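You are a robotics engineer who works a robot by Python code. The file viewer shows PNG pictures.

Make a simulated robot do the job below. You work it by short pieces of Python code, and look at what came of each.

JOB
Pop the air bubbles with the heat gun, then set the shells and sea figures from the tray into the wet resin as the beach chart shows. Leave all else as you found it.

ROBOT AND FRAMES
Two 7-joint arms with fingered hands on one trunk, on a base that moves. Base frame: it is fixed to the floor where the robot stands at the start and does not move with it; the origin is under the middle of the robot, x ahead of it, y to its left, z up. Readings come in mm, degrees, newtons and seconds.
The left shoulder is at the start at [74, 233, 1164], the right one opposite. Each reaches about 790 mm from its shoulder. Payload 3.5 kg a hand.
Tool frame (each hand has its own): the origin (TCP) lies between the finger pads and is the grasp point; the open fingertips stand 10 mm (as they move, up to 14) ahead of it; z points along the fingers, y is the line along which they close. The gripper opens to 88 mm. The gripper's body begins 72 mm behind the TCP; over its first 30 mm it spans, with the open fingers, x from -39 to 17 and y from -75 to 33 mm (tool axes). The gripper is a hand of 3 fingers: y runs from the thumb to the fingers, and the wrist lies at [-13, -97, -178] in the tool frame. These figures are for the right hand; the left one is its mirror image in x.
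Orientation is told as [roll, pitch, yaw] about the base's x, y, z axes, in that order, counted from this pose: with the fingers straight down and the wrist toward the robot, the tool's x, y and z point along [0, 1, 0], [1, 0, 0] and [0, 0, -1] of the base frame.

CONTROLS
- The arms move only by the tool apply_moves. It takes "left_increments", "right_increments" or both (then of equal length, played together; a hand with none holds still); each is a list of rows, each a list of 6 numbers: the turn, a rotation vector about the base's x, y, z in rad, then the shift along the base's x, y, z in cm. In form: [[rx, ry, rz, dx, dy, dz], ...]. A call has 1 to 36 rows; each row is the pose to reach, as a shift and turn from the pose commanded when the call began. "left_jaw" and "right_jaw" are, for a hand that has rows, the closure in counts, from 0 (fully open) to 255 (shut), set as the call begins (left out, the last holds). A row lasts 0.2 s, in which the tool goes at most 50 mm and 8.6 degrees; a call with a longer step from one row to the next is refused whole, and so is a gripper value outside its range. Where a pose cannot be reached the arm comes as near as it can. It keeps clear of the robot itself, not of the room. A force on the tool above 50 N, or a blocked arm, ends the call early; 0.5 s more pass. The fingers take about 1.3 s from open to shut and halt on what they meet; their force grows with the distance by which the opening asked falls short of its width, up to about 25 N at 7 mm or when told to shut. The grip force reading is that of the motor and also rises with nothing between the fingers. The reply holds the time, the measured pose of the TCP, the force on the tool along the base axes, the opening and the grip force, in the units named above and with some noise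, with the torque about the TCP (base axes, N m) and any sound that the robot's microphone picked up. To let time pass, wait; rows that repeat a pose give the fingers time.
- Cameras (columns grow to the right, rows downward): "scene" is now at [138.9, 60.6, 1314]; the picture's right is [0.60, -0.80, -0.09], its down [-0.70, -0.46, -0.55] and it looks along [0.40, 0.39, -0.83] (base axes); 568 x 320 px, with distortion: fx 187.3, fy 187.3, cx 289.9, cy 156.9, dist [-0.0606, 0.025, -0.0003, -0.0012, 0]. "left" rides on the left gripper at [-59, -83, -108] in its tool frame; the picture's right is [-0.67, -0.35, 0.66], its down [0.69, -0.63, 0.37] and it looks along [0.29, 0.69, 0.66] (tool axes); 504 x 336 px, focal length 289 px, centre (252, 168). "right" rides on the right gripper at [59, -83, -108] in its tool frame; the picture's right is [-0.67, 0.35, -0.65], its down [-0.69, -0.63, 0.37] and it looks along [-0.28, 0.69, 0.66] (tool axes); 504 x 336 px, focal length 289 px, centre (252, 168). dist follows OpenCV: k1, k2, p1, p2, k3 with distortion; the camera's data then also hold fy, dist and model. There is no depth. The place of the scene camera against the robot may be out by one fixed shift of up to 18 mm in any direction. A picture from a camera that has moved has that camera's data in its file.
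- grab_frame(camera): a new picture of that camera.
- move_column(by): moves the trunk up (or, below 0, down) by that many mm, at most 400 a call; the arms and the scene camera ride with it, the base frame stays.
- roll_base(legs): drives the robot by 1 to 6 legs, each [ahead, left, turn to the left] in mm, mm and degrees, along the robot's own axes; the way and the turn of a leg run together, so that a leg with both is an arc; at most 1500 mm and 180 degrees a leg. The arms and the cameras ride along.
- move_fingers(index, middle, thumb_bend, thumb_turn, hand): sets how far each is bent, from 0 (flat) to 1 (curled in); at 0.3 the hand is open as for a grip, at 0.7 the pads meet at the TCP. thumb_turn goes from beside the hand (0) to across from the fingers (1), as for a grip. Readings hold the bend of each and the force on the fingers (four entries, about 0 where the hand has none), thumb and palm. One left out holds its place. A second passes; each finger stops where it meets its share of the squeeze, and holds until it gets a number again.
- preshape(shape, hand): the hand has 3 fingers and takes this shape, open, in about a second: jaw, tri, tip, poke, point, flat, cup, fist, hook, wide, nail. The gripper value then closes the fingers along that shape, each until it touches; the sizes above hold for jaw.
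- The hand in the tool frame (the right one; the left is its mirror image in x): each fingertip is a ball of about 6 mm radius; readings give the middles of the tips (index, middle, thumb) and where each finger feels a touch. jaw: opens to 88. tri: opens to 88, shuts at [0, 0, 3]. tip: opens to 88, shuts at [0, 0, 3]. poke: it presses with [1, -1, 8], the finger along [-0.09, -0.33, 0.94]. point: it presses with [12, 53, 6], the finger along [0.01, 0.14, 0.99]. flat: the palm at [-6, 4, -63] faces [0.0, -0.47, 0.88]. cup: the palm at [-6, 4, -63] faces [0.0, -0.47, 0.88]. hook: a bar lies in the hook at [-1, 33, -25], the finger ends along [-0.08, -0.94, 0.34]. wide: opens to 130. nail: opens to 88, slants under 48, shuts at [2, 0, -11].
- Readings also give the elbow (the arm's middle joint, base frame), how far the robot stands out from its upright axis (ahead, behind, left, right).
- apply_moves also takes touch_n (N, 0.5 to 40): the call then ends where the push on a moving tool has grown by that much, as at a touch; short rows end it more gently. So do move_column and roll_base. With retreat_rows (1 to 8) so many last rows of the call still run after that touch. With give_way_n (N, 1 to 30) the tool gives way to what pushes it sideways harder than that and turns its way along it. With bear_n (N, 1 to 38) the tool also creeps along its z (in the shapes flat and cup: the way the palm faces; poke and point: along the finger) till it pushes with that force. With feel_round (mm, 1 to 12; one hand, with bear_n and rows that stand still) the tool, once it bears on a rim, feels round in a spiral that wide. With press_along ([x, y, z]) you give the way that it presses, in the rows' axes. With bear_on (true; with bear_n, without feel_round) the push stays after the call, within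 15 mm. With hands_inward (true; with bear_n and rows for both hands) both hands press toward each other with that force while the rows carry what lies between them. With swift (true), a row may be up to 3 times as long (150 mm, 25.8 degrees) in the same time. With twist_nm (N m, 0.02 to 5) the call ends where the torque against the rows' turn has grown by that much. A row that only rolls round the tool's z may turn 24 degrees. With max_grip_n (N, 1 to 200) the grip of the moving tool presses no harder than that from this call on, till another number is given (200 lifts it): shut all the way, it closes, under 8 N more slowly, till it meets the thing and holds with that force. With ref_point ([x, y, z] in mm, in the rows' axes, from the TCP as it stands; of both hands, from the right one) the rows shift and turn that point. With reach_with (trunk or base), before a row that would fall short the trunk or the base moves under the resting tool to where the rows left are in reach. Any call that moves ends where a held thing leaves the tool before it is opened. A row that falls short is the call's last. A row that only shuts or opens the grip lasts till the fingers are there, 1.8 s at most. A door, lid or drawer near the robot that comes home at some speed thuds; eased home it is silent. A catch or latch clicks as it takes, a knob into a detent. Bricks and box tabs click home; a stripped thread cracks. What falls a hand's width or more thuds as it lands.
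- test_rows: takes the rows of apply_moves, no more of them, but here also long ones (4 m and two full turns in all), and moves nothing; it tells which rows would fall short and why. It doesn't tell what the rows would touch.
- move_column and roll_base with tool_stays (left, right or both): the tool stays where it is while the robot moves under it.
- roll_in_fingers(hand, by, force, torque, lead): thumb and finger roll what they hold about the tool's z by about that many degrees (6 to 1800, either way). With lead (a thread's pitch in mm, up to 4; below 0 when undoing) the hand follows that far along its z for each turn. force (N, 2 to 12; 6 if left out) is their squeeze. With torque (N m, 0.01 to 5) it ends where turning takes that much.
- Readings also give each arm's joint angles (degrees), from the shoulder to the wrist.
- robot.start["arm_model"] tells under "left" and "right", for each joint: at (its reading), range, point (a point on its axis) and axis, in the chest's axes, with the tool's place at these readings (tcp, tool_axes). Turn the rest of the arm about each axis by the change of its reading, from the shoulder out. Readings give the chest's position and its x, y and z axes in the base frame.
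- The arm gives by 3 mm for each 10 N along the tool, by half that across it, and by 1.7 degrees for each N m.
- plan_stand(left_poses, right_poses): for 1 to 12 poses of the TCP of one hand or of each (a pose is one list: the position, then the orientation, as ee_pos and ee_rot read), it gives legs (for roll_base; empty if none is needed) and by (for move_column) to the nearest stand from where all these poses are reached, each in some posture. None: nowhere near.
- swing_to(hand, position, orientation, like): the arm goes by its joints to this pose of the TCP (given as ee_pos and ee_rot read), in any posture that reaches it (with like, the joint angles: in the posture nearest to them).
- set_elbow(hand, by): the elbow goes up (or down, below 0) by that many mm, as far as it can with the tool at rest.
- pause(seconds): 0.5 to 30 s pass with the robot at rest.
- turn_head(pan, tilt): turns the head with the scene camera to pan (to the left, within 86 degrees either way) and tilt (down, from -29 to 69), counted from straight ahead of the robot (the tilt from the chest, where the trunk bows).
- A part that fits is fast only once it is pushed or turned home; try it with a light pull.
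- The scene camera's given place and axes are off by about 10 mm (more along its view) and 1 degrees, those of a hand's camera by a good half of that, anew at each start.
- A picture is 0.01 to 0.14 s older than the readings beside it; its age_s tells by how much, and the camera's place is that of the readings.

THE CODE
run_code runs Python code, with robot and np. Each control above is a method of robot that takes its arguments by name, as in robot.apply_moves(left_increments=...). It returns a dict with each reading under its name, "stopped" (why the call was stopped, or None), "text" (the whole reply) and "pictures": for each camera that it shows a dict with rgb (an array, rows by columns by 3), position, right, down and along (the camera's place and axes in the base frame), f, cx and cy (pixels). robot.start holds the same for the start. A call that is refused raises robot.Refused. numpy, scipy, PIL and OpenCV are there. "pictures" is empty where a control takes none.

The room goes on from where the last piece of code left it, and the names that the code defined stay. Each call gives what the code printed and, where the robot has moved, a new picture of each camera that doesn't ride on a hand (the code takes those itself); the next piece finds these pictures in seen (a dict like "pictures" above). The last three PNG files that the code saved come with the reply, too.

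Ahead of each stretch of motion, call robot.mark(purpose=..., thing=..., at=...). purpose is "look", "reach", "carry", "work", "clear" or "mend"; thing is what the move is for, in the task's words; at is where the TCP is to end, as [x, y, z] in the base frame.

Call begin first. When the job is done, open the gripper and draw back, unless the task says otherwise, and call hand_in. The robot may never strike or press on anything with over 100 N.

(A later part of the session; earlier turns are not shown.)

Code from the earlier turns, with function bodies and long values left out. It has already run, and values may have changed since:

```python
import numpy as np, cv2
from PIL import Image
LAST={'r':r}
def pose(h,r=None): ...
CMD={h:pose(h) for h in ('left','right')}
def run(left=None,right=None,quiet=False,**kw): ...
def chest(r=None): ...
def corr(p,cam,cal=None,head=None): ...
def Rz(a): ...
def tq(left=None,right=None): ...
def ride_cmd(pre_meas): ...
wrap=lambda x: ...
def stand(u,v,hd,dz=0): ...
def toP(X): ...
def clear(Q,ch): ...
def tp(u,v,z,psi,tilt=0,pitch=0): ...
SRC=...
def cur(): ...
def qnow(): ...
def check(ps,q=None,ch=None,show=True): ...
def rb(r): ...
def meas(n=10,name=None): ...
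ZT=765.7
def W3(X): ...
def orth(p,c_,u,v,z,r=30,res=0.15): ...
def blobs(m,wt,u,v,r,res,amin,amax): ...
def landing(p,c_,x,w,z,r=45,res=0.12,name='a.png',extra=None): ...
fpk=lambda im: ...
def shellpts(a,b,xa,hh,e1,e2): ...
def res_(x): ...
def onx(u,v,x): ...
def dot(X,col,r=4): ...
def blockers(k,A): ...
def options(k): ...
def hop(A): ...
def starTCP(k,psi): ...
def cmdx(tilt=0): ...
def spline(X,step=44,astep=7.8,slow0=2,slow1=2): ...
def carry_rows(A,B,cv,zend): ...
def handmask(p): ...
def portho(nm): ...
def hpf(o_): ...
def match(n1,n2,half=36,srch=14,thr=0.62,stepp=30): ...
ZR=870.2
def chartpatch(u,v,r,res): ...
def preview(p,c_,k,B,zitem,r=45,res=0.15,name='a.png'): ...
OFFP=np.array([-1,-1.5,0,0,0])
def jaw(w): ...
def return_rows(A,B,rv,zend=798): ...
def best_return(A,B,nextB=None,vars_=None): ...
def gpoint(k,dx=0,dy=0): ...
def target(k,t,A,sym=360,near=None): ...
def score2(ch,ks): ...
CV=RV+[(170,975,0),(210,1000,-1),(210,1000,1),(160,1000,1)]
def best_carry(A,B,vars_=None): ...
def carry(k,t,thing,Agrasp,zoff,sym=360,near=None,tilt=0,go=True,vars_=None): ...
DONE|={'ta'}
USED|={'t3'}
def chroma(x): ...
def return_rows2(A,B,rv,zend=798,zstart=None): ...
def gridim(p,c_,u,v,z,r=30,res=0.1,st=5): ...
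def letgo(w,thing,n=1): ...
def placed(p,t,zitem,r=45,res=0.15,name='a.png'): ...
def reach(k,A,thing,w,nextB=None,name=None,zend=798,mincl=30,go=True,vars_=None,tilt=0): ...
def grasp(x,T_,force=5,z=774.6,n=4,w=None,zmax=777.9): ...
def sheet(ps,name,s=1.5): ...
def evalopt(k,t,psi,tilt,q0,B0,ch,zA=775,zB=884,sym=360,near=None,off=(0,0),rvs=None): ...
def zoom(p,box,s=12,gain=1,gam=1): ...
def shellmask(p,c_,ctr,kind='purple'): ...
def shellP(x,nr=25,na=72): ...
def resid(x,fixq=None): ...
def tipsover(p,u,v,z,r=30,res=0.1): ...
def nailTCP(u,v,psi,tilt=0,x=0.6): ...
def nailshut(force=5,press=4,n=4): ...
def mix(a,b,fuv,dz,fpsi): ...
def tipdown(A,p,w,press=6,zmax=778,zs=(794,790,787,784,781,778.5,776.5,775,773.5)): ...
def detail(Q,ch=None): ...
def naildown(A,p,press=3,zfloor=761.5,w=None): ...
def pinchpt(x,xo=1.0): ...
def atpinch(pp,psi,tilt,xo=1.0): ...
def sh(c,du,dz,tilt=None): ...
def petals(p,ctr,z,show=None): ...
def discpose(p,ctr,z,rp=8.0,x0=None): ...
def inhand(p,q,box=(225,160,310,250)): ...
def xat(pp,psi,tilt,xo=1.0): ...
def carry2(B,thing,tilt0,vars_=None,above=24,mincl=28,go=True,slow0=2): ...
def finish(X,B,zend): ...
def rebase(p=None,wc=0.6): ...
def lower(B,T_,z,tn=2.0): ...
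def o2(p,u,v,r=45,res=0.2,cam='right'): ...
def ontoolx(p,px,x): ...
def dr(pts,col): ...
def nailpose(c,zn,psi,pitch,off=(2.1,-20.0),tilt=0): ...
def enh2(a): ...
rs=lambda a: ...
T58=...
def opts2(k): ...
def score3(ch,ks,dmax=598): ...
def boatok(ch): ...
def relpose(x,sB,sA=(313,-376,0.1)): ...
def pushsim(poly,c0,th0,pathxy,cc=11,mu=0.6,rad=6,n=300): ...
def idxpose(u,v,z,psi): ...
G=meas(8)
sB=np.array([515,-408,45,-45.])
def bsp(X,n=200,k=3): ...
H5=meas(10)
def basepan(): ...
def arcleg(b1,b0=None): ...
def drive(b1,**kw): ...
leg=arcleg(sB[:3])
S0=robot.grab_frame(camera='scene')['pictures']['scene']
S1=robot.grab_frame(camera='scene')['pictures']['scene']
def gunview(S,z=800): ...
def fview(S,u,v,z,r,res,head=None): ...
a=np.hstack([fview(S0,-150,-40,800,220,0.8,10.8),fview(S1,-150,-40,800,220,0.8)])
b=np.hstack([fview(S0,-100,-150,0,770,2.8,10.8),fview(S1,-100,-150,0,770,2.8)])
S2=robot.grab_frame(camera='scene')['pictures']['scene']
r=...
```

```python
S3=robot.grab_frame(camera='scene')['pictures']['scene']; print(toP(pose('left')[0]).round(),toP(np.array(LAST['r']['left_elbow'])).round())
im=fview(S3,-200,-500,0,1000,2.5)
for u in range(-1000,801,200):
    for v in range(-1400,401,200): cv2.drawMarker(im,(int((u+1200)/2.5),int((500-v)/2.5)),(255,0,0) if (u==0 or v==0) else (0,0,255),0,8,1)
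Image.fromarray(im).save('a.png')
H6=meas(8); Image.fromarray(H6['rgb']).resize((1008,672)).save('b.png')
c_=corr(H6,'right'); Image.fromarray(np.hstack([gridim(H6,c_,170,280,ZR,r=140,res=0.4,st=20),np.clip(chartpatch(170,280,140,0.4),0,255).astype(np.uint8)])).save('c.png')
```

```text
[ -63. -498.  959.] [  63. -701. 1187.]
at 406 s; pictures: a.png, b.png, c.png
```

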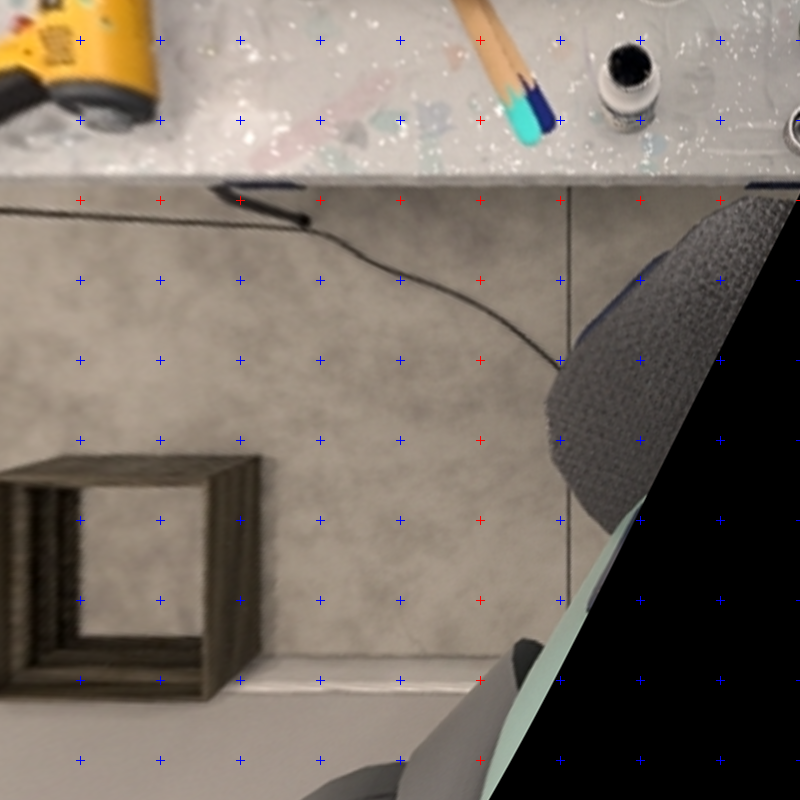

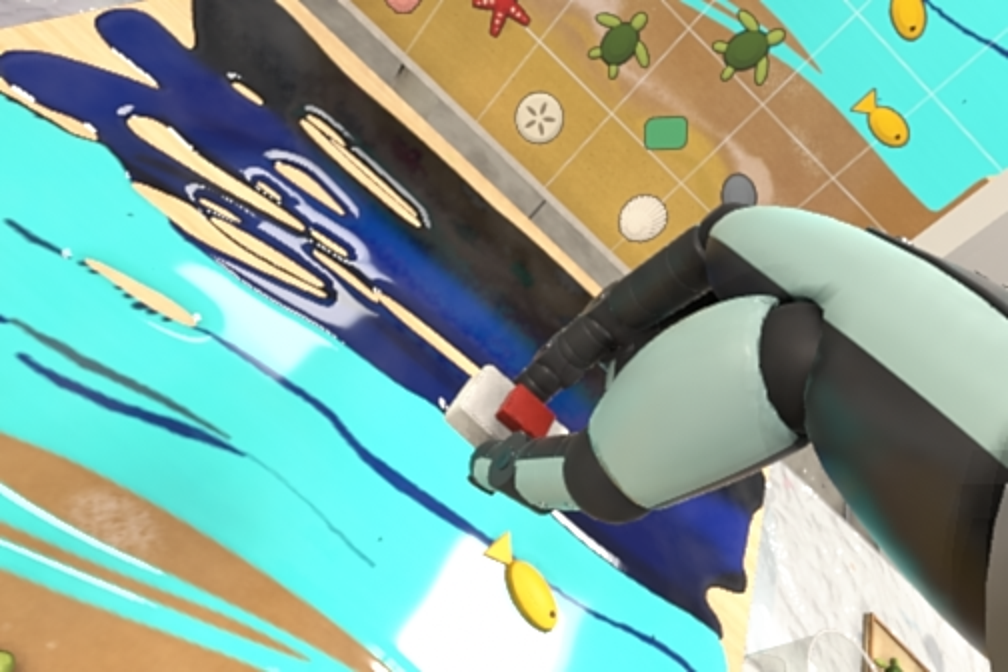

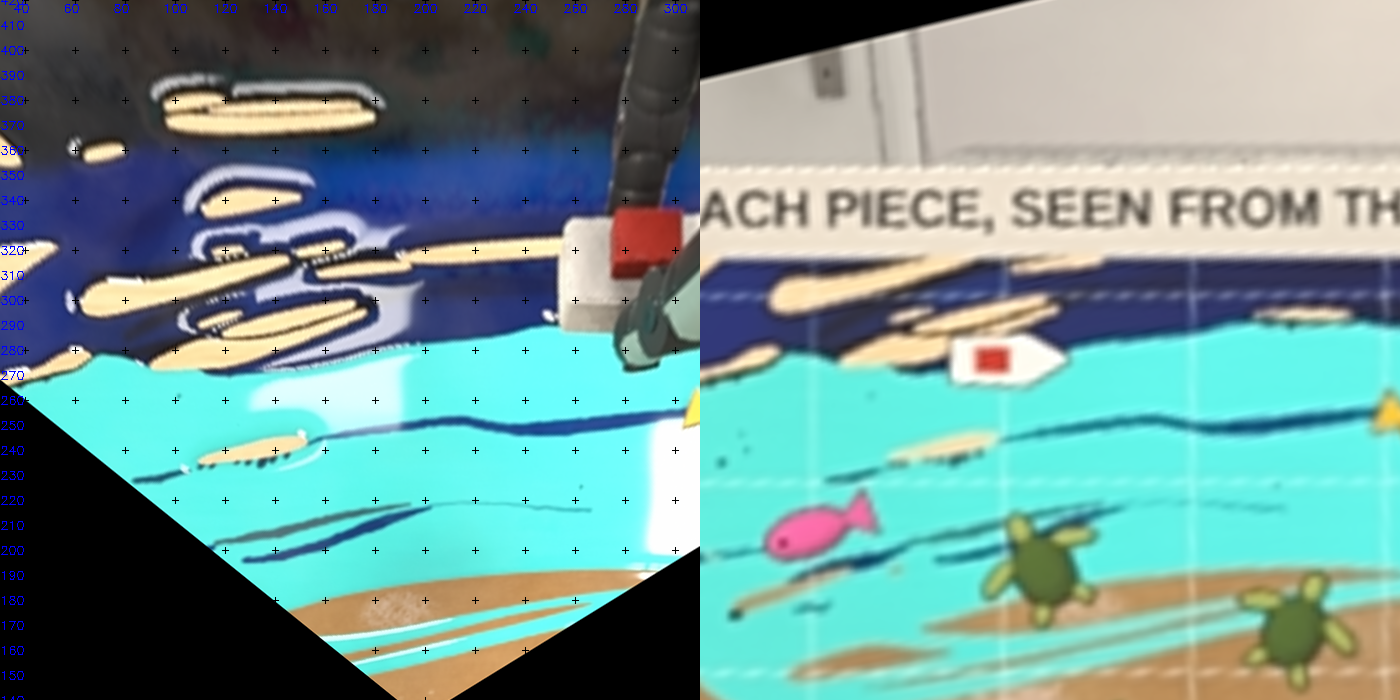

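```python
rebase(H6); A=cmdx(9); Bb=target('boat','boat',G['x']); Bb[2]=885.0; E=Bb+OFFP; E[2]=909
X=np.array([A,0.5*(A+E)+[0,0,25,0,0],E+[4,-2,25,0,0],E]); ps,Y=spline(bsp(X),step=40); Q=check(ps); msg=tq(right=ps); print(msg,detail(Q))
if msg.startswith('every') and clear(Q,chest()).min()>30:
    r=run(right=ps,quiet=True); rb(r); H7=meas(8); print(toP(H7['tcp'][0]).round(1)); c_=corr(H7,'right')
    preview(H7,c_,'boat',Bb,9.5)
    Image.fromarray(np.hstack([gridim(H7,c_,150,290,ZR,r=70,res=0.2,st=10),np.clip(chartpatch(150,290,70,0.2),0,255).astype(np.uint8)])).save('c.png')
```

```text
n 6 err 0.0 cl {'bottle': 42} mar 49 q7 dq 12 end [ 90.  40. -65.  55.  75. -88. 107.]
every row is in reach {'bottle': ([59, 56, 51, 46, 44, 42], 2), 'cup': ([242, 238, 236, 240, 244, 244], 4)}
t 407.8 None at [145.1 273.4 911.7   4.8] rot [9.2, -0.1, 15.5] F [-0.4, -0.8, -0.3] w 13.3 g 4.9 ff [5.2, 0.0, 0.1, 0.0, 5.1, 0.1] 
  tips [0.0, 14.2, 2.7] [0.4, -13.2, 2.8] q [ 89.  42. -64.  58.  75. -89. 108.]
  >> right_touch: [[-0.6, 10.5, 3.1], -, [0.1, -9.2, 3.7]]
[145.1 274.3 909.8]
at 408 s; pictures: scene, a.png, c.png
```

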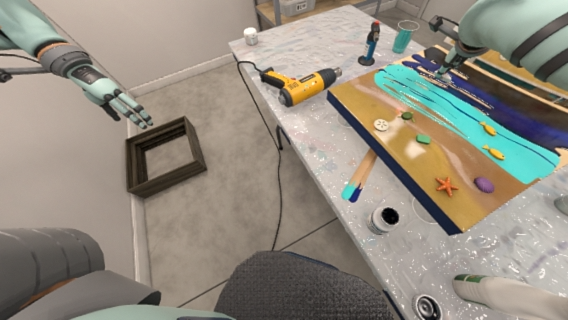

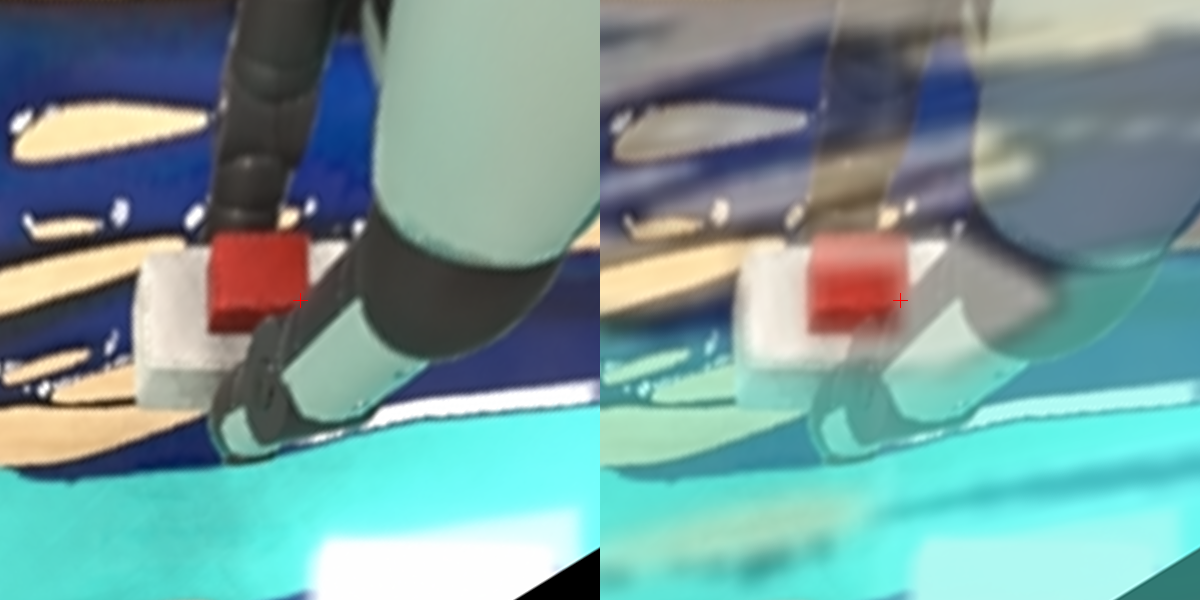

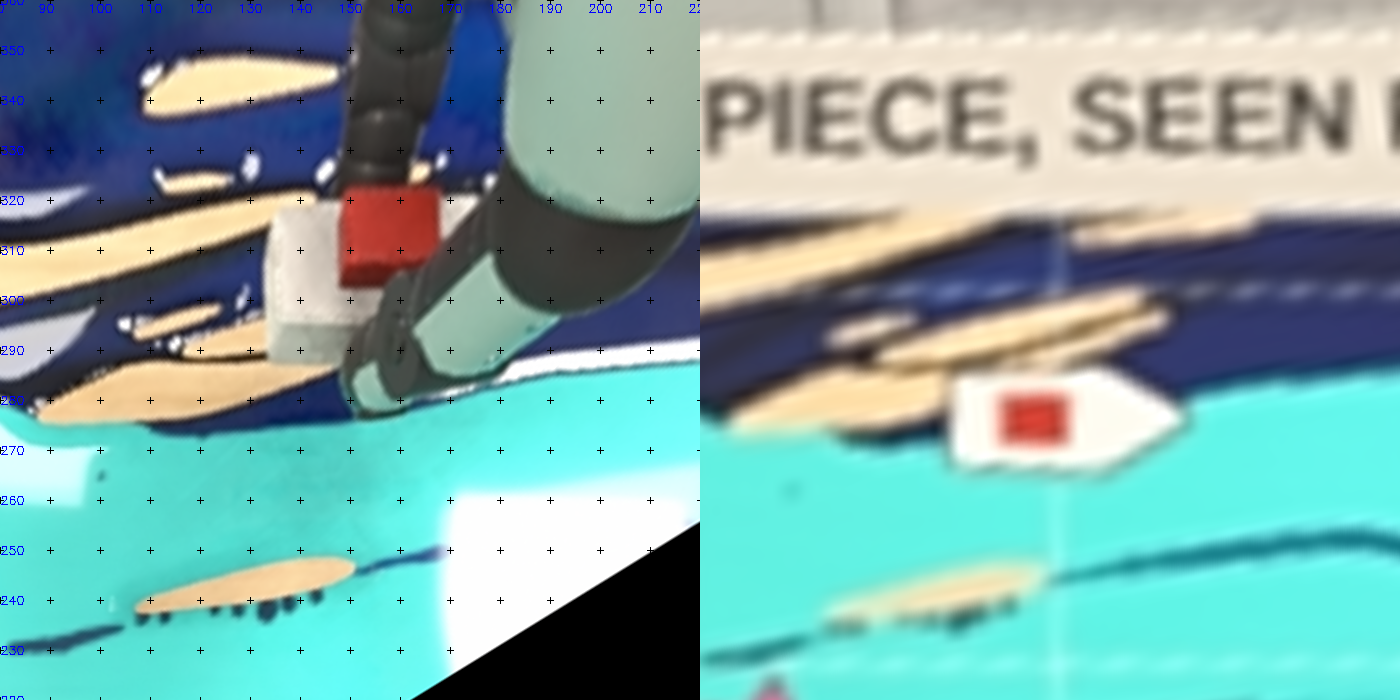

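```python
Bb2=Bb+[3,3.8,0,0,0]; Bb2[3]=4.5
z=lower(Bb2,H7,885.0)
p=meas(6); c_=corr(p,'right')
Image.fromarray(np.hstack([gridim(p,c_,140,270,ZR,r=60,res=0.17,st=10),np.clip(chartpatch(140,270,60,0.17),0,255).astype(np.uint8)])).save('c.png')
```

```text
t 409.4 None at [146.6 276.1 885.7   4.6] rot [9.2, -0.1, 15.3] F [-1.1, 0.9, -0.3] w 13.3 g 5.0 ff [5.4, 0.0, 0.1, 0.1, 5.1, 0.0] 
  tips [0.0, 14.2, 2.7] [0.4, -13.2, 2.8] q [ 87.  41. -65.  58.  73. -86. 108.]
  >> right_touch: [[0.5, 10.4, 2.9], -, [0.1, -9.5, 3.5]]
z 885.3 [148.3 275.6 885. ]
at 409 s; pictures: scene, c.png
```

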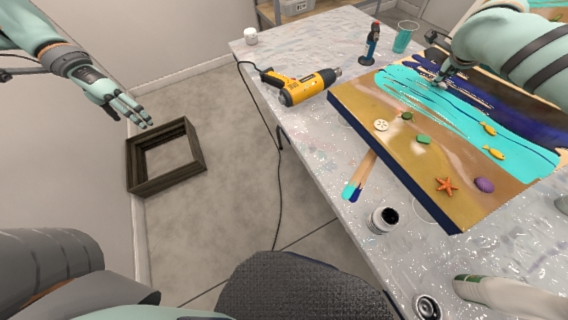

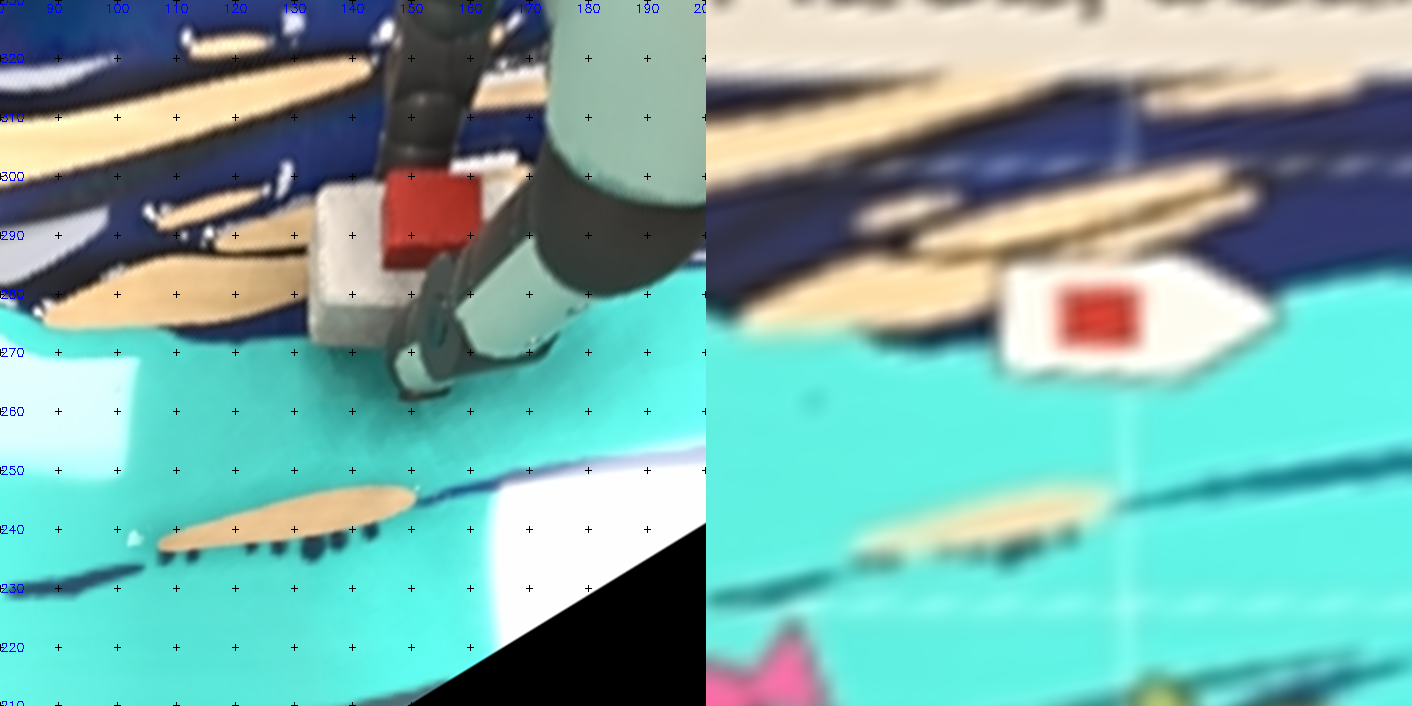

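```python
T62=letgo(28,'boat'); placed(T62,'boat',9.5); Image.fromarray(T62['rgb']).resize((1008,672)).save('b.png')
```

```text
t 410.9 None at [146.7 276.1 885.7   4.6] rot [9.2, -0.1, 15.3] F [-0.4, 0.3, -0.7] w 25.2 g 0.0 ff [0.0, 0.1, 0.1, 0.1, 0.0, 0.1] 
  tips [0.7, 20.1, 4.0] [-0.1, -21.4, 3.3] q [ 87.  41. -65.  58.  73. -86. 108.]
at 411 s; pictures: scene, a.png, b.png
```

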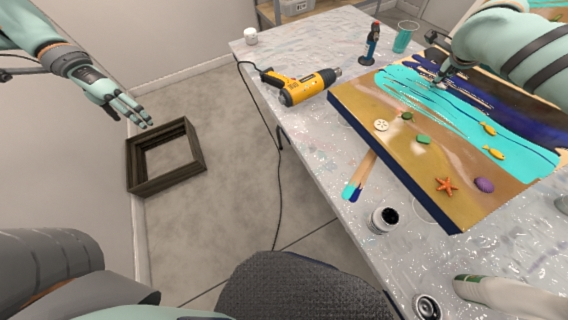

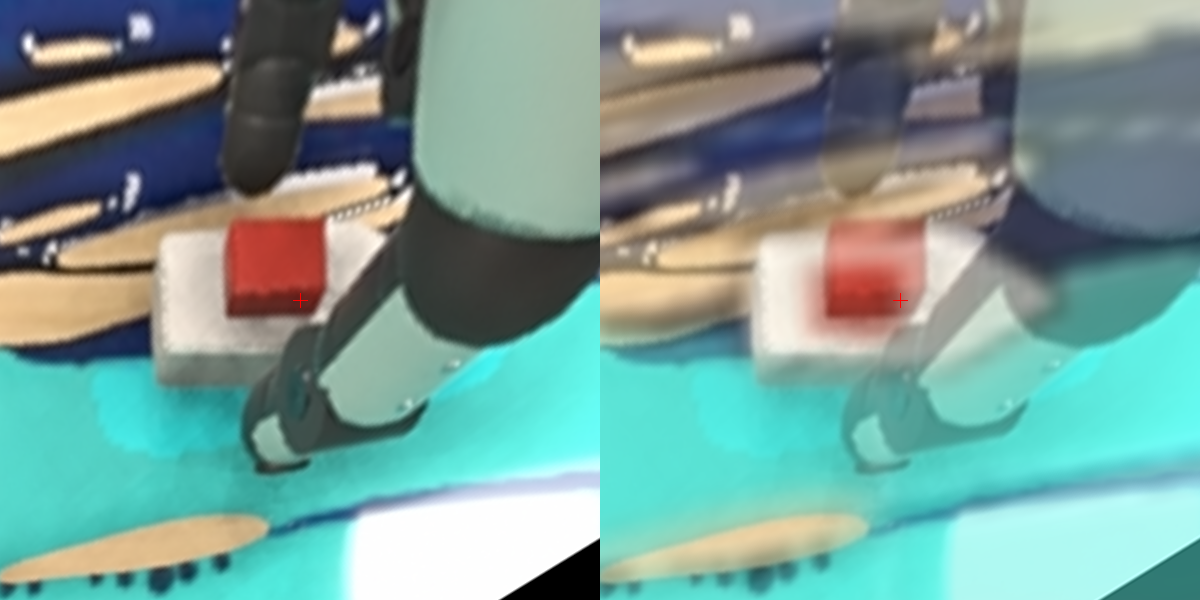

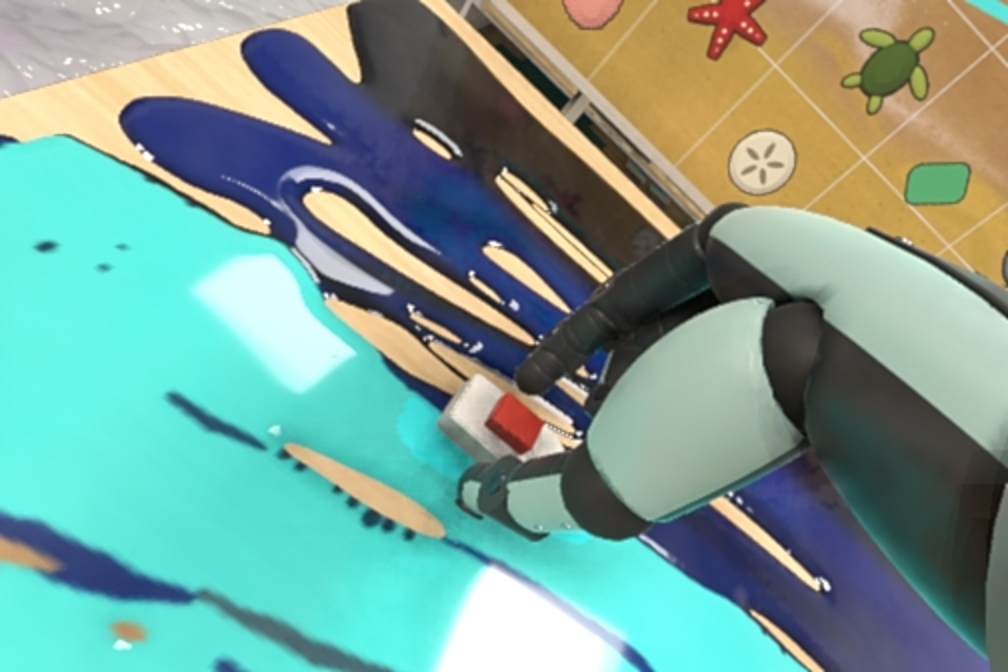

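```python
DONE.add('boat'); USED.add('boat')
ch=chest(); q0=qnow(); B0=cmdx(9); print(q0,B0)
def ev(k,t,psi,tilt,q,B0,**kw):
    b,Bn=evalopt(k,t,psi,tilt,q,B0,ch,**kw); return b,Bn
for k,t,psi,tis,kw in [('black','black',0,(0,-12,12),dict(sym=180,near=58)),('grey','grey',-98,(12,22,30),dict(sym=180,near=-30)),('grey','grey',82,(0,-12,-22),dict(sym=180,near=150)),('grey','grey',-8,(0,),dict(sym=180,near=60)),
     ('rstar','rstar',17,(0,),dict(sym=72,near=4)),('rstar','rstar',17,(0,),dict(sym=72,near=76)),('rstar','rstar',-19,(0,),dict(sym=72,near=40)),('rstar','rstar',53,(0,),dict(sym=72,near=40)),('rstar','rstar',-55,(0,),dict(sym=72,near=4)),
     ('pfish','pfish',-89,(0,12,22),dict(near=17)),('tb','t2',-86,(0,12,22,30),dict(near=66)),('tb','t1',94,(0,-12,-22),dict(near=-60))]:
    for ti in tis:
        b,Bn=ev(k,t,psi,ti,q0,B0,**kw); print(k,psi,ti,round(Bn[3]),b)
```

```text
[ 86.9  41.3 -64.6  57.5  72.7 -86.1 107.7] [148.6588647  276.73495939 885.           4.5          9.        ]
black 0 0 58 (53, (250, 1030, 1), (250, 1030, -1), (43, 47), (14, 14), 8, array([  60.,  102., -107.,   68.,  129.,  -10.,   16.]), array([ 92.,  29., -69.,  59.,  79., -70.,  61.]))
black 0 -12 58 (50, (160, 1000, 1), (210, 975, 0), (43, 54), (11, 14), 9, array([  65.,  101., -108.,   73.,   76.,  -22.,   67.]), array([ 94.,  25., -71.,  57.,  73., -79.,  64.]))
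black 0 12 58 (10000.0, (160, 1000, 1), None, 43, -66, 37, array([  75.,   98., -136.,   61.,  230.,  -23.,  -62.]), None)
grey -98 12 -30 (10000.0, (160, 1000, 1), None, 38, -52, 8, array([  87.,   92., -124.,   79.,  107.,  -80.,  180.]), None)
grey -98 22 -30 (10000.0, (160, 1000, 1), None, 37, -56, 7, array([  86.,   94., -122.,   86.,   94.,  -79.,  195.]), None)
grey -98 30 -30 (10000.0, (160, 1000, 1), None, 37, -60, 6, array([  83.,   95., -120.,   91.,   85.,  -80.,  208.]), None)
grey 82 0 150 (10000.0, (160, 1000, 1), None, 42, -62, 25, array([  64.,   92., -126.,   45.,  226.,  -78.,  -98.]), None)
grey 82 -12 150 (10000.0, (160, 1000, 1), None, 43, -71, 21, array([  87.,   96., -153.,   62.,  235.,  -61., -124.]), None)
grey 82 -22 150 (10000.0, (160, 1000, 1), None, 43, -43, 16, array([ 160.,  126., -190.,   67.,  177.,  -42., -112.]), None)
grey -8 0 60 (42, (210, 1000, 1), (250, 1030, 1), (43, 60), (11, 13), 5, array([  63.,  110., -105.,   93.,   52.,  -26.,  106.]), array([ 69.,  87., -63., 131.,  74., -66.,  77.]))
rstar 17 0 4 (10000.0, (160, 1000, 1), None, 43, -28, 12, array([ 136.,  121., -175.,   77.,  147.,  -12.,  -30.]), None)
rstar 17 0 76 (10000.0, (160, 1000, 1), None, 43, -28, 12, array([ 136.,  121., -175.,   77.,  147.,  -12.,  -30.]), None)
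rstar -19 0 40 (59, (160, 1000, 1), (210, 975, 0), (43, 43), (6, 10), 6, array([  75.,  111., -120.,   90.,   55.,  -27.,  111.]), array([ 91.,  39., -74.,  87.,  78., -91., 105.]))
rstar 53 0 40 (10000.0, (160, 1000, 1), None, 43, -51, 37, array([ 169.,  128., -198.,   51.,  176.,  -54.,  -73.]), None)
rstar -55 0 4 (49, (250, 1030, 1), (210, 1000, -1), (44, 53), (11, 14), 7, array([  68.,  105., -107.,   87.,   82.,  -58.,  135.]), array([  94.,   28.,  -73.,   73.,   91., -121.,  146.]))
pfish -89 0 17 (57, (210, 975, 0), (250, 1030, -1), (41, 59), (5, 24), 7, array([ 62.,  77., -83.,  39., 109., -94., 144.]), array([ 95.,  21., -69.,  35.,  74., -84.,  91.]))
pfish -89 12 17 (68, (210, 975, 0), (250, 1030, -1), (38, 43), (5, 11), 7, array([ 60.,  86., -84.,  59.,  98., -84., 161.]), array([ 91.,  31., -67.,  51.,  72., -77., 100.]))
pfish -89 22 17 (10000.0, (160, 1000, 1), None, 30, -43, 6, array([  75.,   90., -111.,   70.,   92.,  -70.,  175.]), None)
tb -86 0 66 (10000.0, (160, 1000, 1), None, 24, -39, 8, array([  96.,   99., -132.,   95.,  104.,  -83.,  173.]), None)
tb -86 12 66 (10000.0, (160, 1000, 1), None, 38, -41, 7, array([  91.,  103., -126.,  104.,   89.,  -81.,  189.]), None)
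tb -86 22 66 (10000.0, (160, 1000, 1), None, 43, -43, 6, array([  84.,  105., -122.,  110.,   77.,  -81.,  204.]), None)
tb -86 30 66 (10000.0, (160, 1000, 1), None, 33, -46, 5, array([  79.,  105., -119.,  114.,   68.,  -83.,  216.]), None)
tb 94 0 -60 (10000.0, (160, 1000, 1), None, 42, -46, 25, array([  72.,  103., -127.,   68.,  210.,  -69., -110.]), None)
tb 94 -12 -60 (10000.0, (160, 1000, 1), None, 43, -50, 24, array([ 111.,  108., -167.,   77.,  214.,  -54., -132.]), None)
tb 94 -22 -60 (10000.0, (160, 1000, 1), None, 43, -15, 18, array([ 134.,  134., -162.,   83.,  165.,  -46., -113.]), None)
at 411 s; pictures: none, as the robot has not moved
```

```python
A=np.array([782,390,775,0,-8.]); Bn=target('black','black',A,180,58); Bn[2]=884; print(Bn)
T63=reach('black',A,'black pebble',32,nextB=Bn,name='T63',zend=803,vars_=CV,tilt=9)
if T63 is not None:
    r=robot.turn_head(pan=-38,tilt=42); LAST['r']=r
    c_=corr(T63,'right'); Image.fromarray(tipsover(T63,770,390,ZT+7,r=50,res=0.12)).save('a.png'); Image.fromarray(T63['rgb']).resize((1008,672)).save('b.png')
```

```text
[ 42.2 112.1 884.   58.   -8. ]
(160, 1000, 1) c 29 cl 43 mar 10 then [23. 27. 23.]
n 23 err 0.0 cl {'bottle': 37} mar 10 q2 dq 12 end [  70.  106. -110.   74.   89.  -21.   53.]
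every row is in reach
t 416.0 None at [7.825e+02 3.898e+02 8.033e+02 2.000e-01] rot [-7.6, -0.5, 10.9] F [0.0, 0.5, -0.2] w 28.0 g 0.1 ff [0.0, 0.1, 0.1, 0.0, 0.0, 0.1] 
  tips [-0.1, 20.3, 3.9] [0.0, -21.8, 2.9] q [  69.  106. -110.   75.   88.  -20.   54.]
[781.6 388.8 803.7]
[array([782.2, 409.1,  34.3]), array([782., 367.,  35.])]
at 418 s; pictures: scene, a.png, b.png
```

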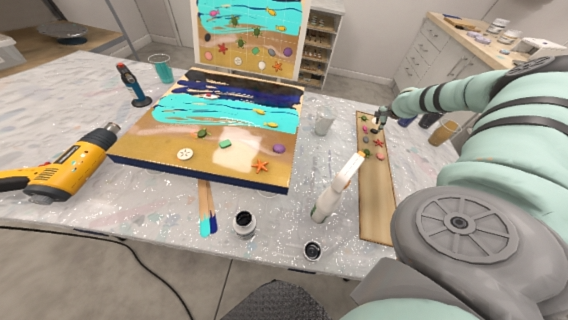

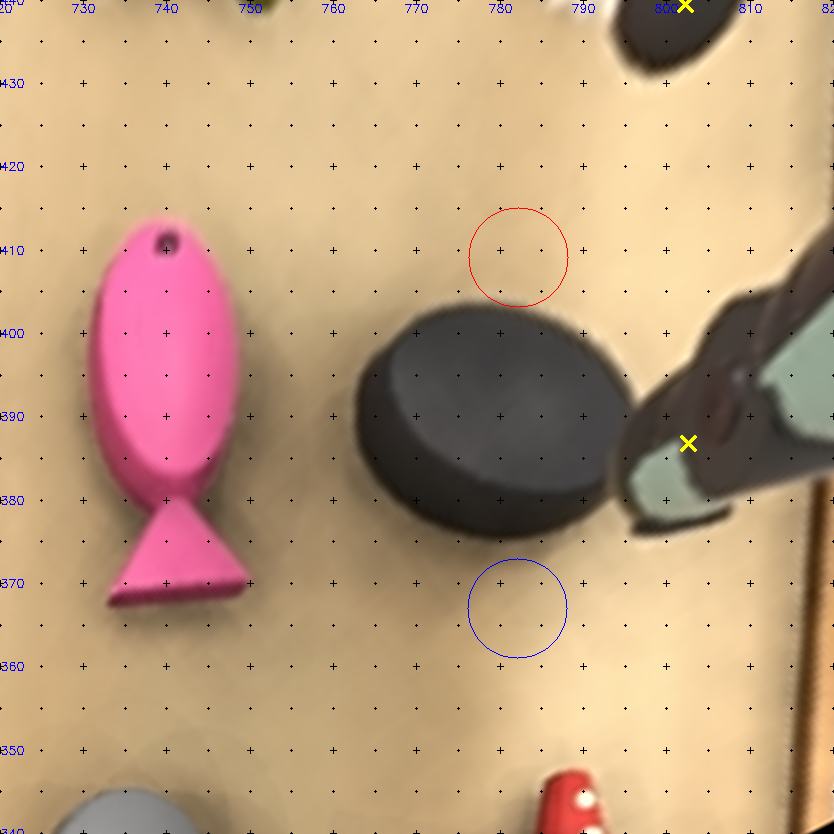

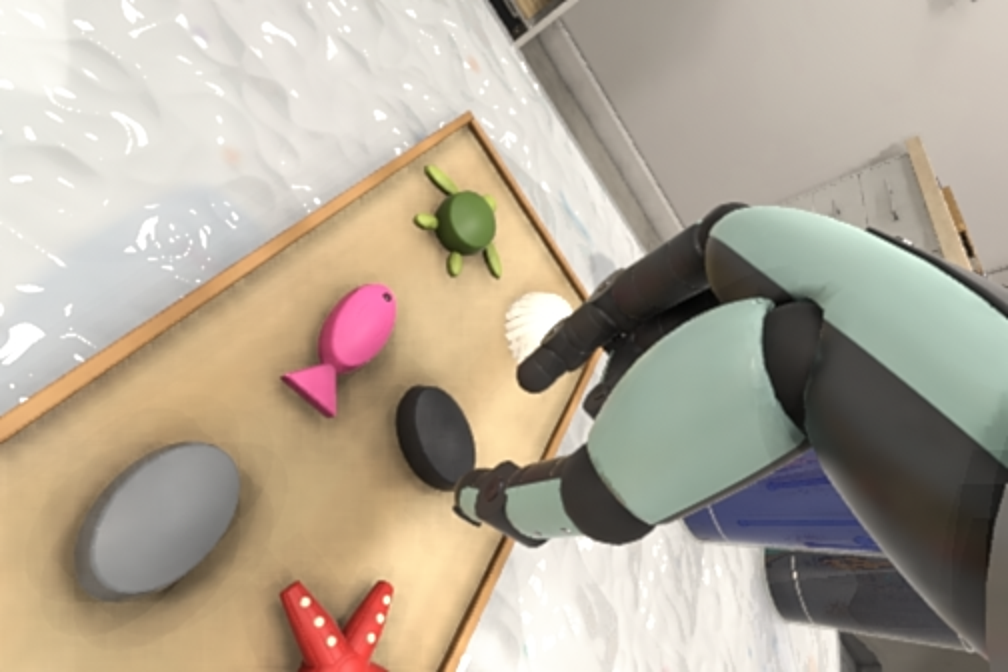

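```python
def reproj(pts,c_,z0,z1):
    C=toP(c_['position']); P=np.array(pts,float); return C[:2]+(P-C[:2])*(z1-C[2])/(z0-C[2])
from scipy.optimize import least_squares
def fitell(P,x0):
    def f(x):
        d=(P-x[:2])@Rz(x[4])[:2,:2]; return (np.hypot(d[:,0]/x[2],d[:,1]/x[3])-1)*np.sqrt(x[2]*x[3])
    s=least_squares(f,x0); return s.x.round(1),np.abs(s.fun).max().round(2)
top=[(766.8,395),(770,401),(778,403.5),(787,401.7),(793,397),(796,391.5),(792,381.7),(787,381),(780,382.3),(773,386),(768.5,390.5)]
bot=[(762.6,390),(764.5,383.5),(770,378),(780,375.3),(787,376.5),(793,380.5),(764,396)]
print(fitell(reproj(top,c_,ZT+7,ZT+8),[781,392,15,11,-10]),fitell(reproj(bot,c_,ZT+7,ZT),[781,392,15,11,-10]))
Image.fromarray(np.hstack([gridim(T63,c_,781,388,ZT+8,r=25,res=0.08),gridim(T63,c_,781,388,ZT,r=25,res=0.08)])).save('a.png')
Image.fromarray(np.clip(np.hstack([chartpatch(42.2,112.1,30,0.1),chartpatch(342.5,98.2,30,0.1)]),0,255).astype(np.uint8)).save('b.png')
```

```text
(array([781.4, 391.6,  15.4,  10.2, -23.7]), np.float64(0.41)) (array([783.6, 395. ,  18. ,  15.4,  -4.4]), np.float64(0.04))
at 418 s; pictures: a.png, b.png
```

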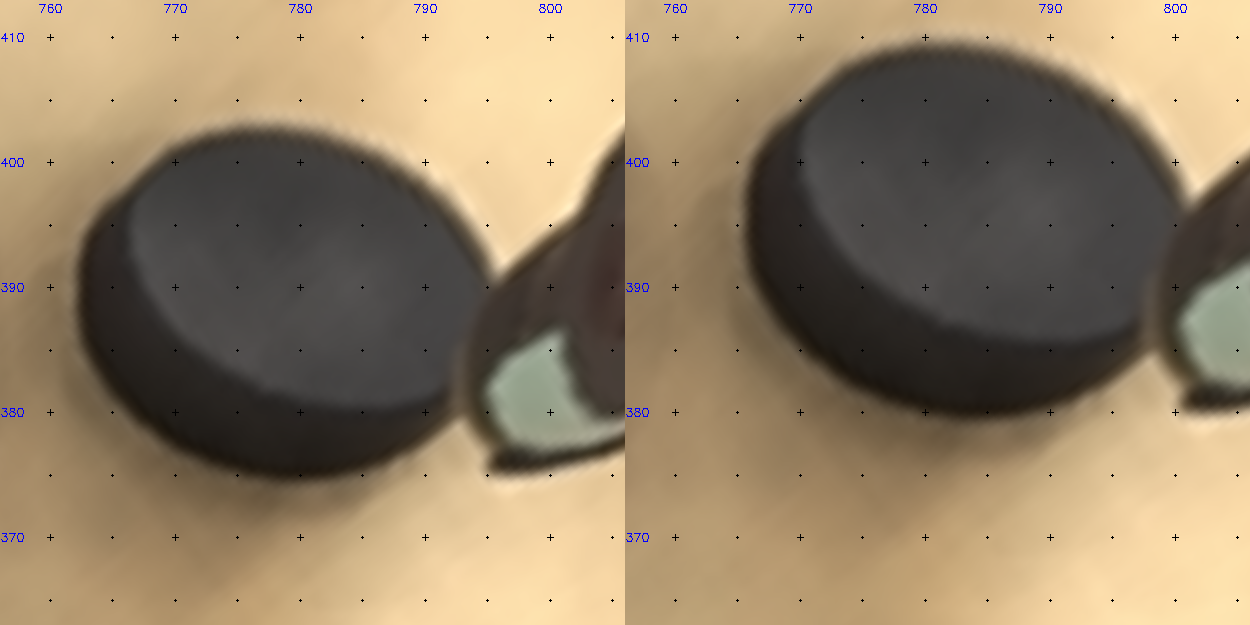

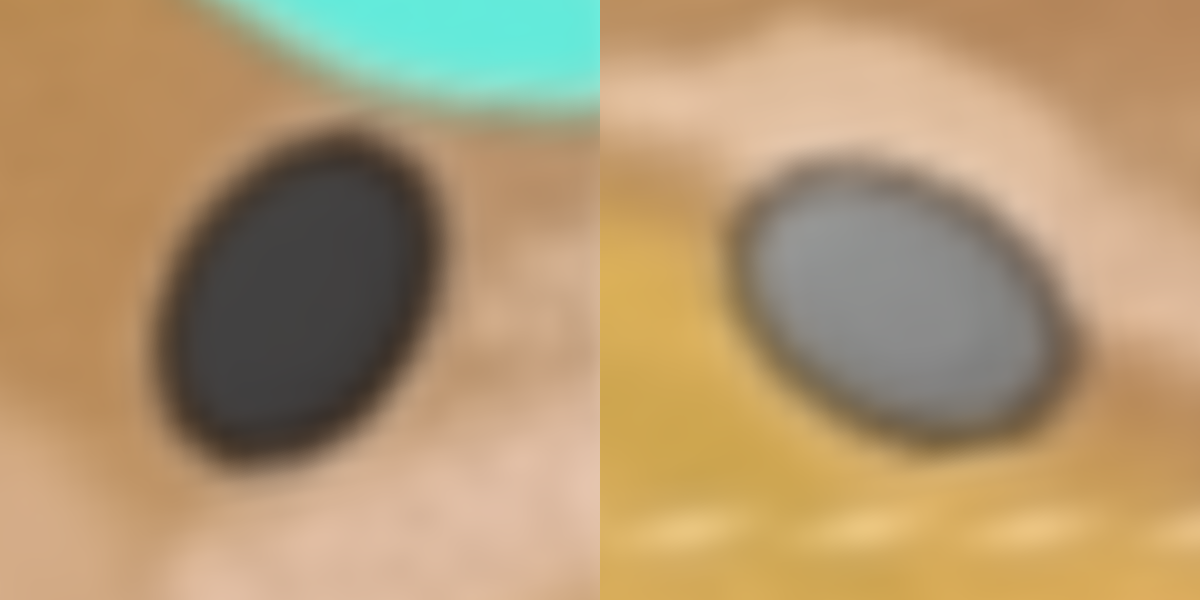

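```python
print(toP(c_['position']).round(1))
g=gridim(T63,c_,737,328,ZT+8,r=28,res=0.08)
k=np.clip((orth(T63,c_,781,388,ZT+8,28,0.08)-15)*3.5,0,255).astype(np.uint8)
Image.fromarray(np.hstack([g,k])).save('a.png')
def zoomat(p,u,v,z,r=22,s=12):
    c=corr(p,'right'); X=W3([u,v,z])-c['position']; x=c['cx']+c['f']*(X@c['right'])/(X@c['along']); y=c['cy']+c['f']*(X@c['down'])/(X@c['along'])
    dn=np.array([0,0,-1.]); X2=X+dn; x2=c['cx']+c['f']*(X2@c['right'])/(X2@c['along']); y2=c['cy']+c['f']*(X2@c['down'])/(X2@c['along'])
    a=np.degrees(np.arctan2(x2-x,y2-y)); M=cv2.getRotationMatrix2D((float(x),float(y)),-a,s); M[:,2]+=np.array([r*s,r*s])-[x,y]
    return np.clip(cv2.warpAffine(p['f32'],M,(2*r*s,2*r*s),flags=cv2.INTER_CUBIC),0,255).astype(np.uint8)
Image.fromarray(np.hstack([zoomat(T58,760,360,ZT+5,r=30,s=10),zoomat(H5,740,400,ZT+5,r=30,s=10)])).save('b.png')
```

```text
[706.4 294.6 903.5]
at 418 s; pictures: a.png, b.png
```

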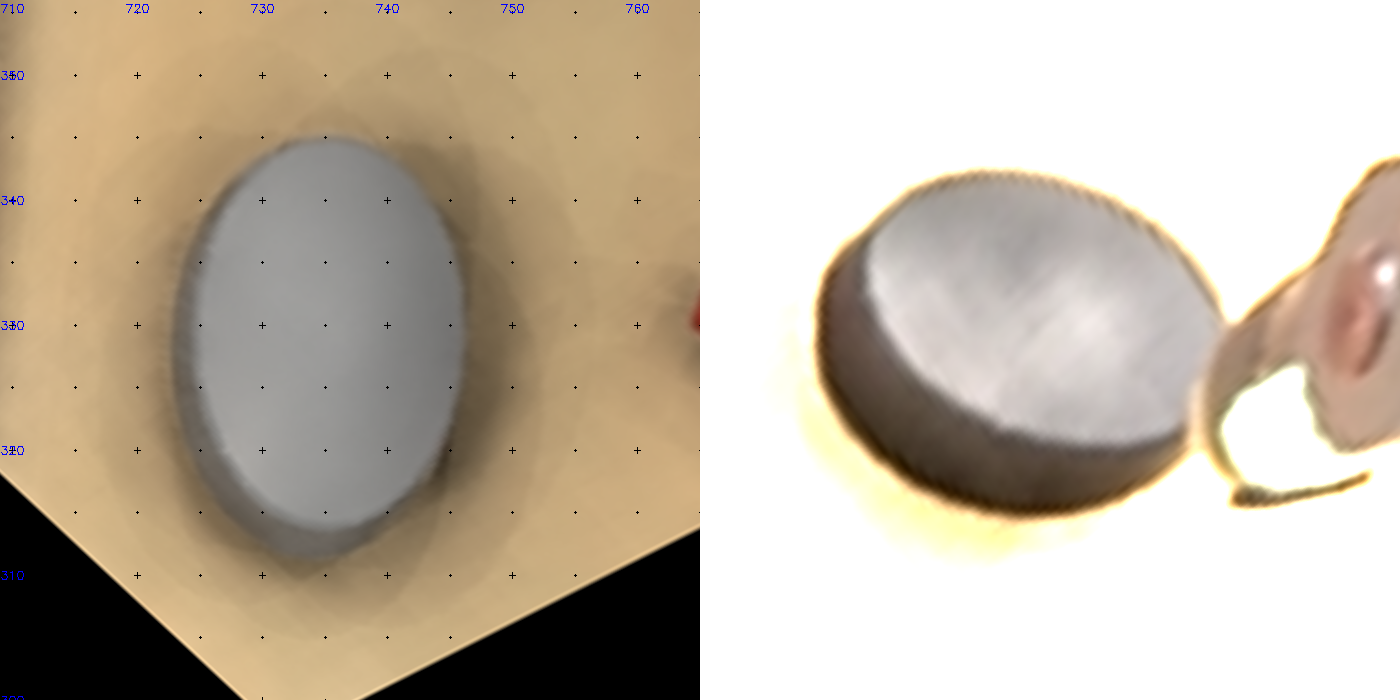

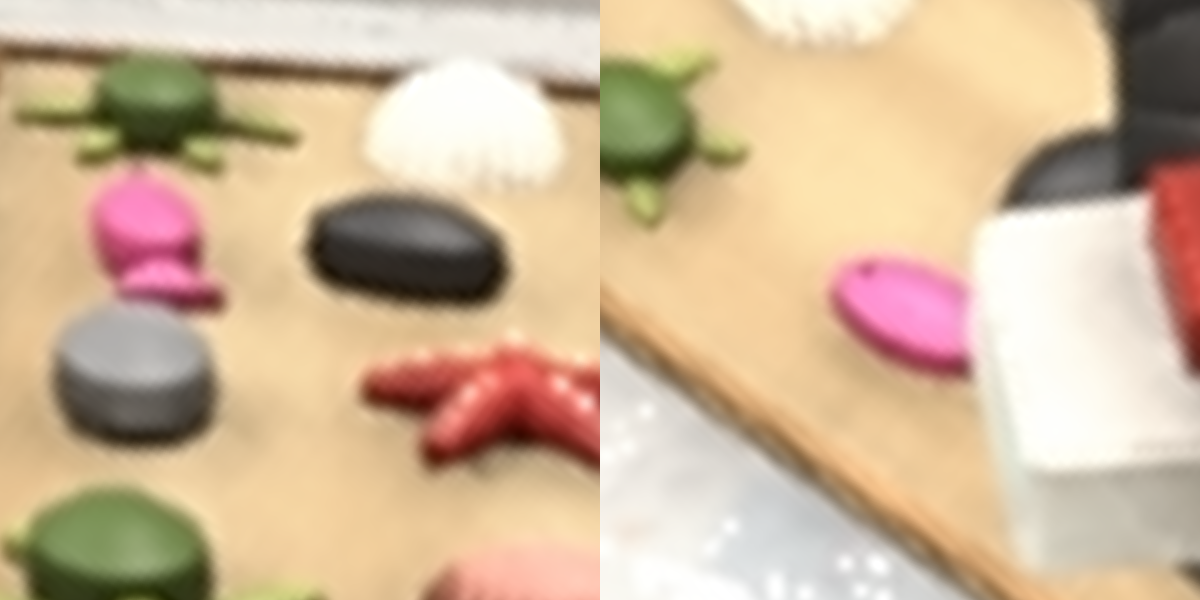

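```python
SRC['black']=(781.3,391.3,-22); SRC['grey']=(735.3,329.3,89); SRC['pfish']=(740,395.5,92)
A=np.array([781.0,391.0,775.5,-22,-8.])
def down2(A,p,w,zs=(799,794.5,790,786,782.5,779.5,777.5,776,774.8),nrot=4,pitch=0,tn=1.8):
    rebase(p); c0=cmdx(A[4]); zs=[z for z in zs if z<c0[2]-0.5]
    ps=[tp(*(np.r_[c0[:2]+(A[:2]-c0[:2])*min(1,(i+1)/3),z,c0[3]+wrap(A[3]-c0[3])*min(1,(i+1)/nrot),A[4]]),pitch) for i,z in enumerate(zs)]
    check(ps); kw={} if w is None else dict(right_jaw=jaw(w))
    r=run(right=ps,touch_n=tn,quiet=True,**kw); rb(r); return r
def shut(force=5,up=0.0,n=3,tilt=0):
    p_,R_=CMD['right']; r=run(right=[(p_+[0,0,up],R_)]*n,right_jaw=255,max_grip_n=force,quiet=True); rb(r)
    G=meas(8); G['x']=np.r_[0.5*(toP(G['tcp'][0])+cur()[:3]),cmdx(tilt)[3],tilt]; print(G['x'].round(1)); return G
r=down2(A,T63,35)
if cur()[2]<778.5:
    G=shut(5,tilt=-8)
else: G=meas(6)
Image.fromarray(tipsover(G,781,391,ZT+8,r=30)).save('a.png'); Image.fromarray(G['rgb'][120:300,160:360]).resize((800,720),Image.BICUBIC).save('b.png')
```

```text
n 9 err 0.0 cl {'cup': 57} mar 36 q3 dq 11 end [  70.   98. -111.   70.   82.  -37.   89.]
resync right
t 420.0 stopped in row 9 (right hand): the force on the tool changed by as much as was asked; the commanded pose now lies on the row's line, as far along as the tool got at [781.6 391.5 776.5 -21.9] rot [-7.8, -0.3, -11.2] F [-0.1, 0.0, 1.3] w 34.4 g 0.1 ff [1.3, 0.0, 0.0, 0.0, 0.0, 0.0] 
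  tips [0.3, 23.7, 4.2] [0.4, -24.8, 1.8] q [  73.   99. -115.   71.   82.  -36.   90.]
  >> right_touch: [[2.9, 24.9, 10.8], -, -]
t 422.0 None at [780.7 390.  777.6 -21.9] rot [-7.8, -0.3, -11.2] F [0.2, -0.8, 1.6] w 12.6 g 2.9 ff [5.2, 0.1, 0.2, 0.1, 4.2, 0.0] 
  tips [-0.5, 13.3, 3.7] [0.4, -18.0, 2.5] q [  73.   99. -114.   72.   81.  -36.   90.]
  >> right_touch: [[-0.4, 9.6, 4.8], -, [-1.2, -12.8, 4.5]]
[780.3 390.2 776.9 -21.9  -8. ]
[array([785.8, 402.3,   6.9]), array([773.1, 373.7,   7.7])]
at 422 s; pictures: scene, a.png, b.png
```

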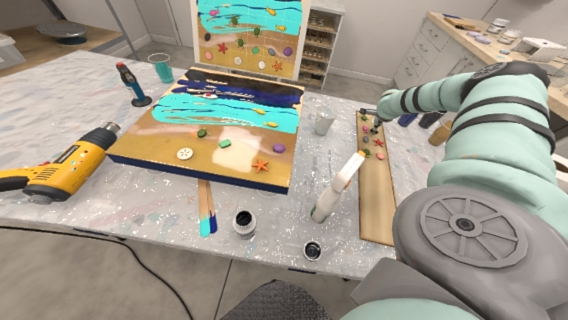

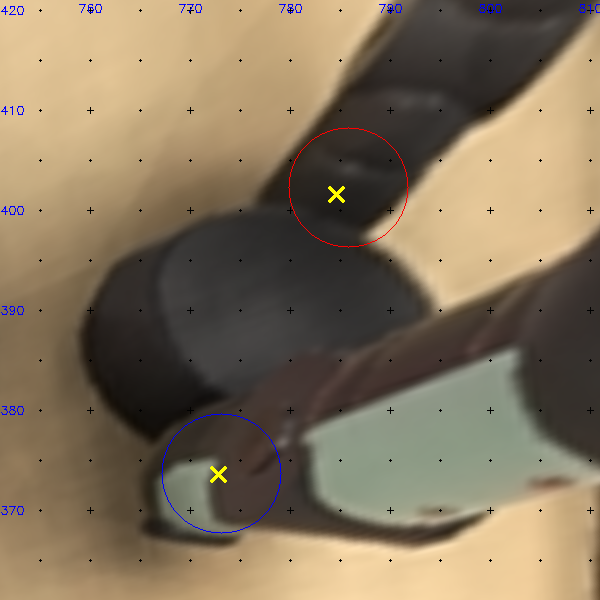

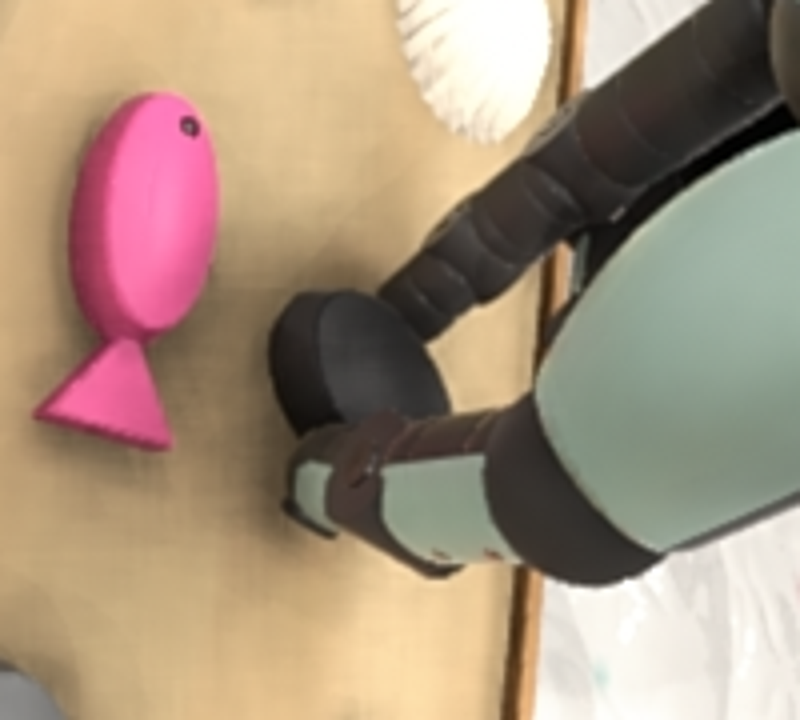

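```python
robot.mark(purpose='carry',thing='black pebble',at=tp(42.2,112.1,884,58,-8)[0].round().tolist())
p_,R_=CMD['right']; r=run(right=[(p_+[0,0,3],R_),(p_+[0,0,9],R_)],quiet=True); rb(r)
H1=meas(8); Image.fromarray(inhand(G,H1,(220,170,300,250))).save('a.png')
```

```text
t 422.8 None at [780.5 391.7 785.9 -21.9] rot [-7.8, -0.3, -11.2] F [-0.1, 0.0, 0.2] w 12.8 g 3.1 ff [4.2, 0.1, 0.0, 0.1, 4.2, 0.1] 
  tips [-0.5, 13.3, 3.7] [0.4, -18.0, 2.5] q [  74.  101. -114.   72.   82.  -38.   89.]
  >> right_touch: [[0.8, 9.0, 4.9], -, [-0.9, -13.6, 3.8]]
at 423 s; pictures: scene, a.png
```

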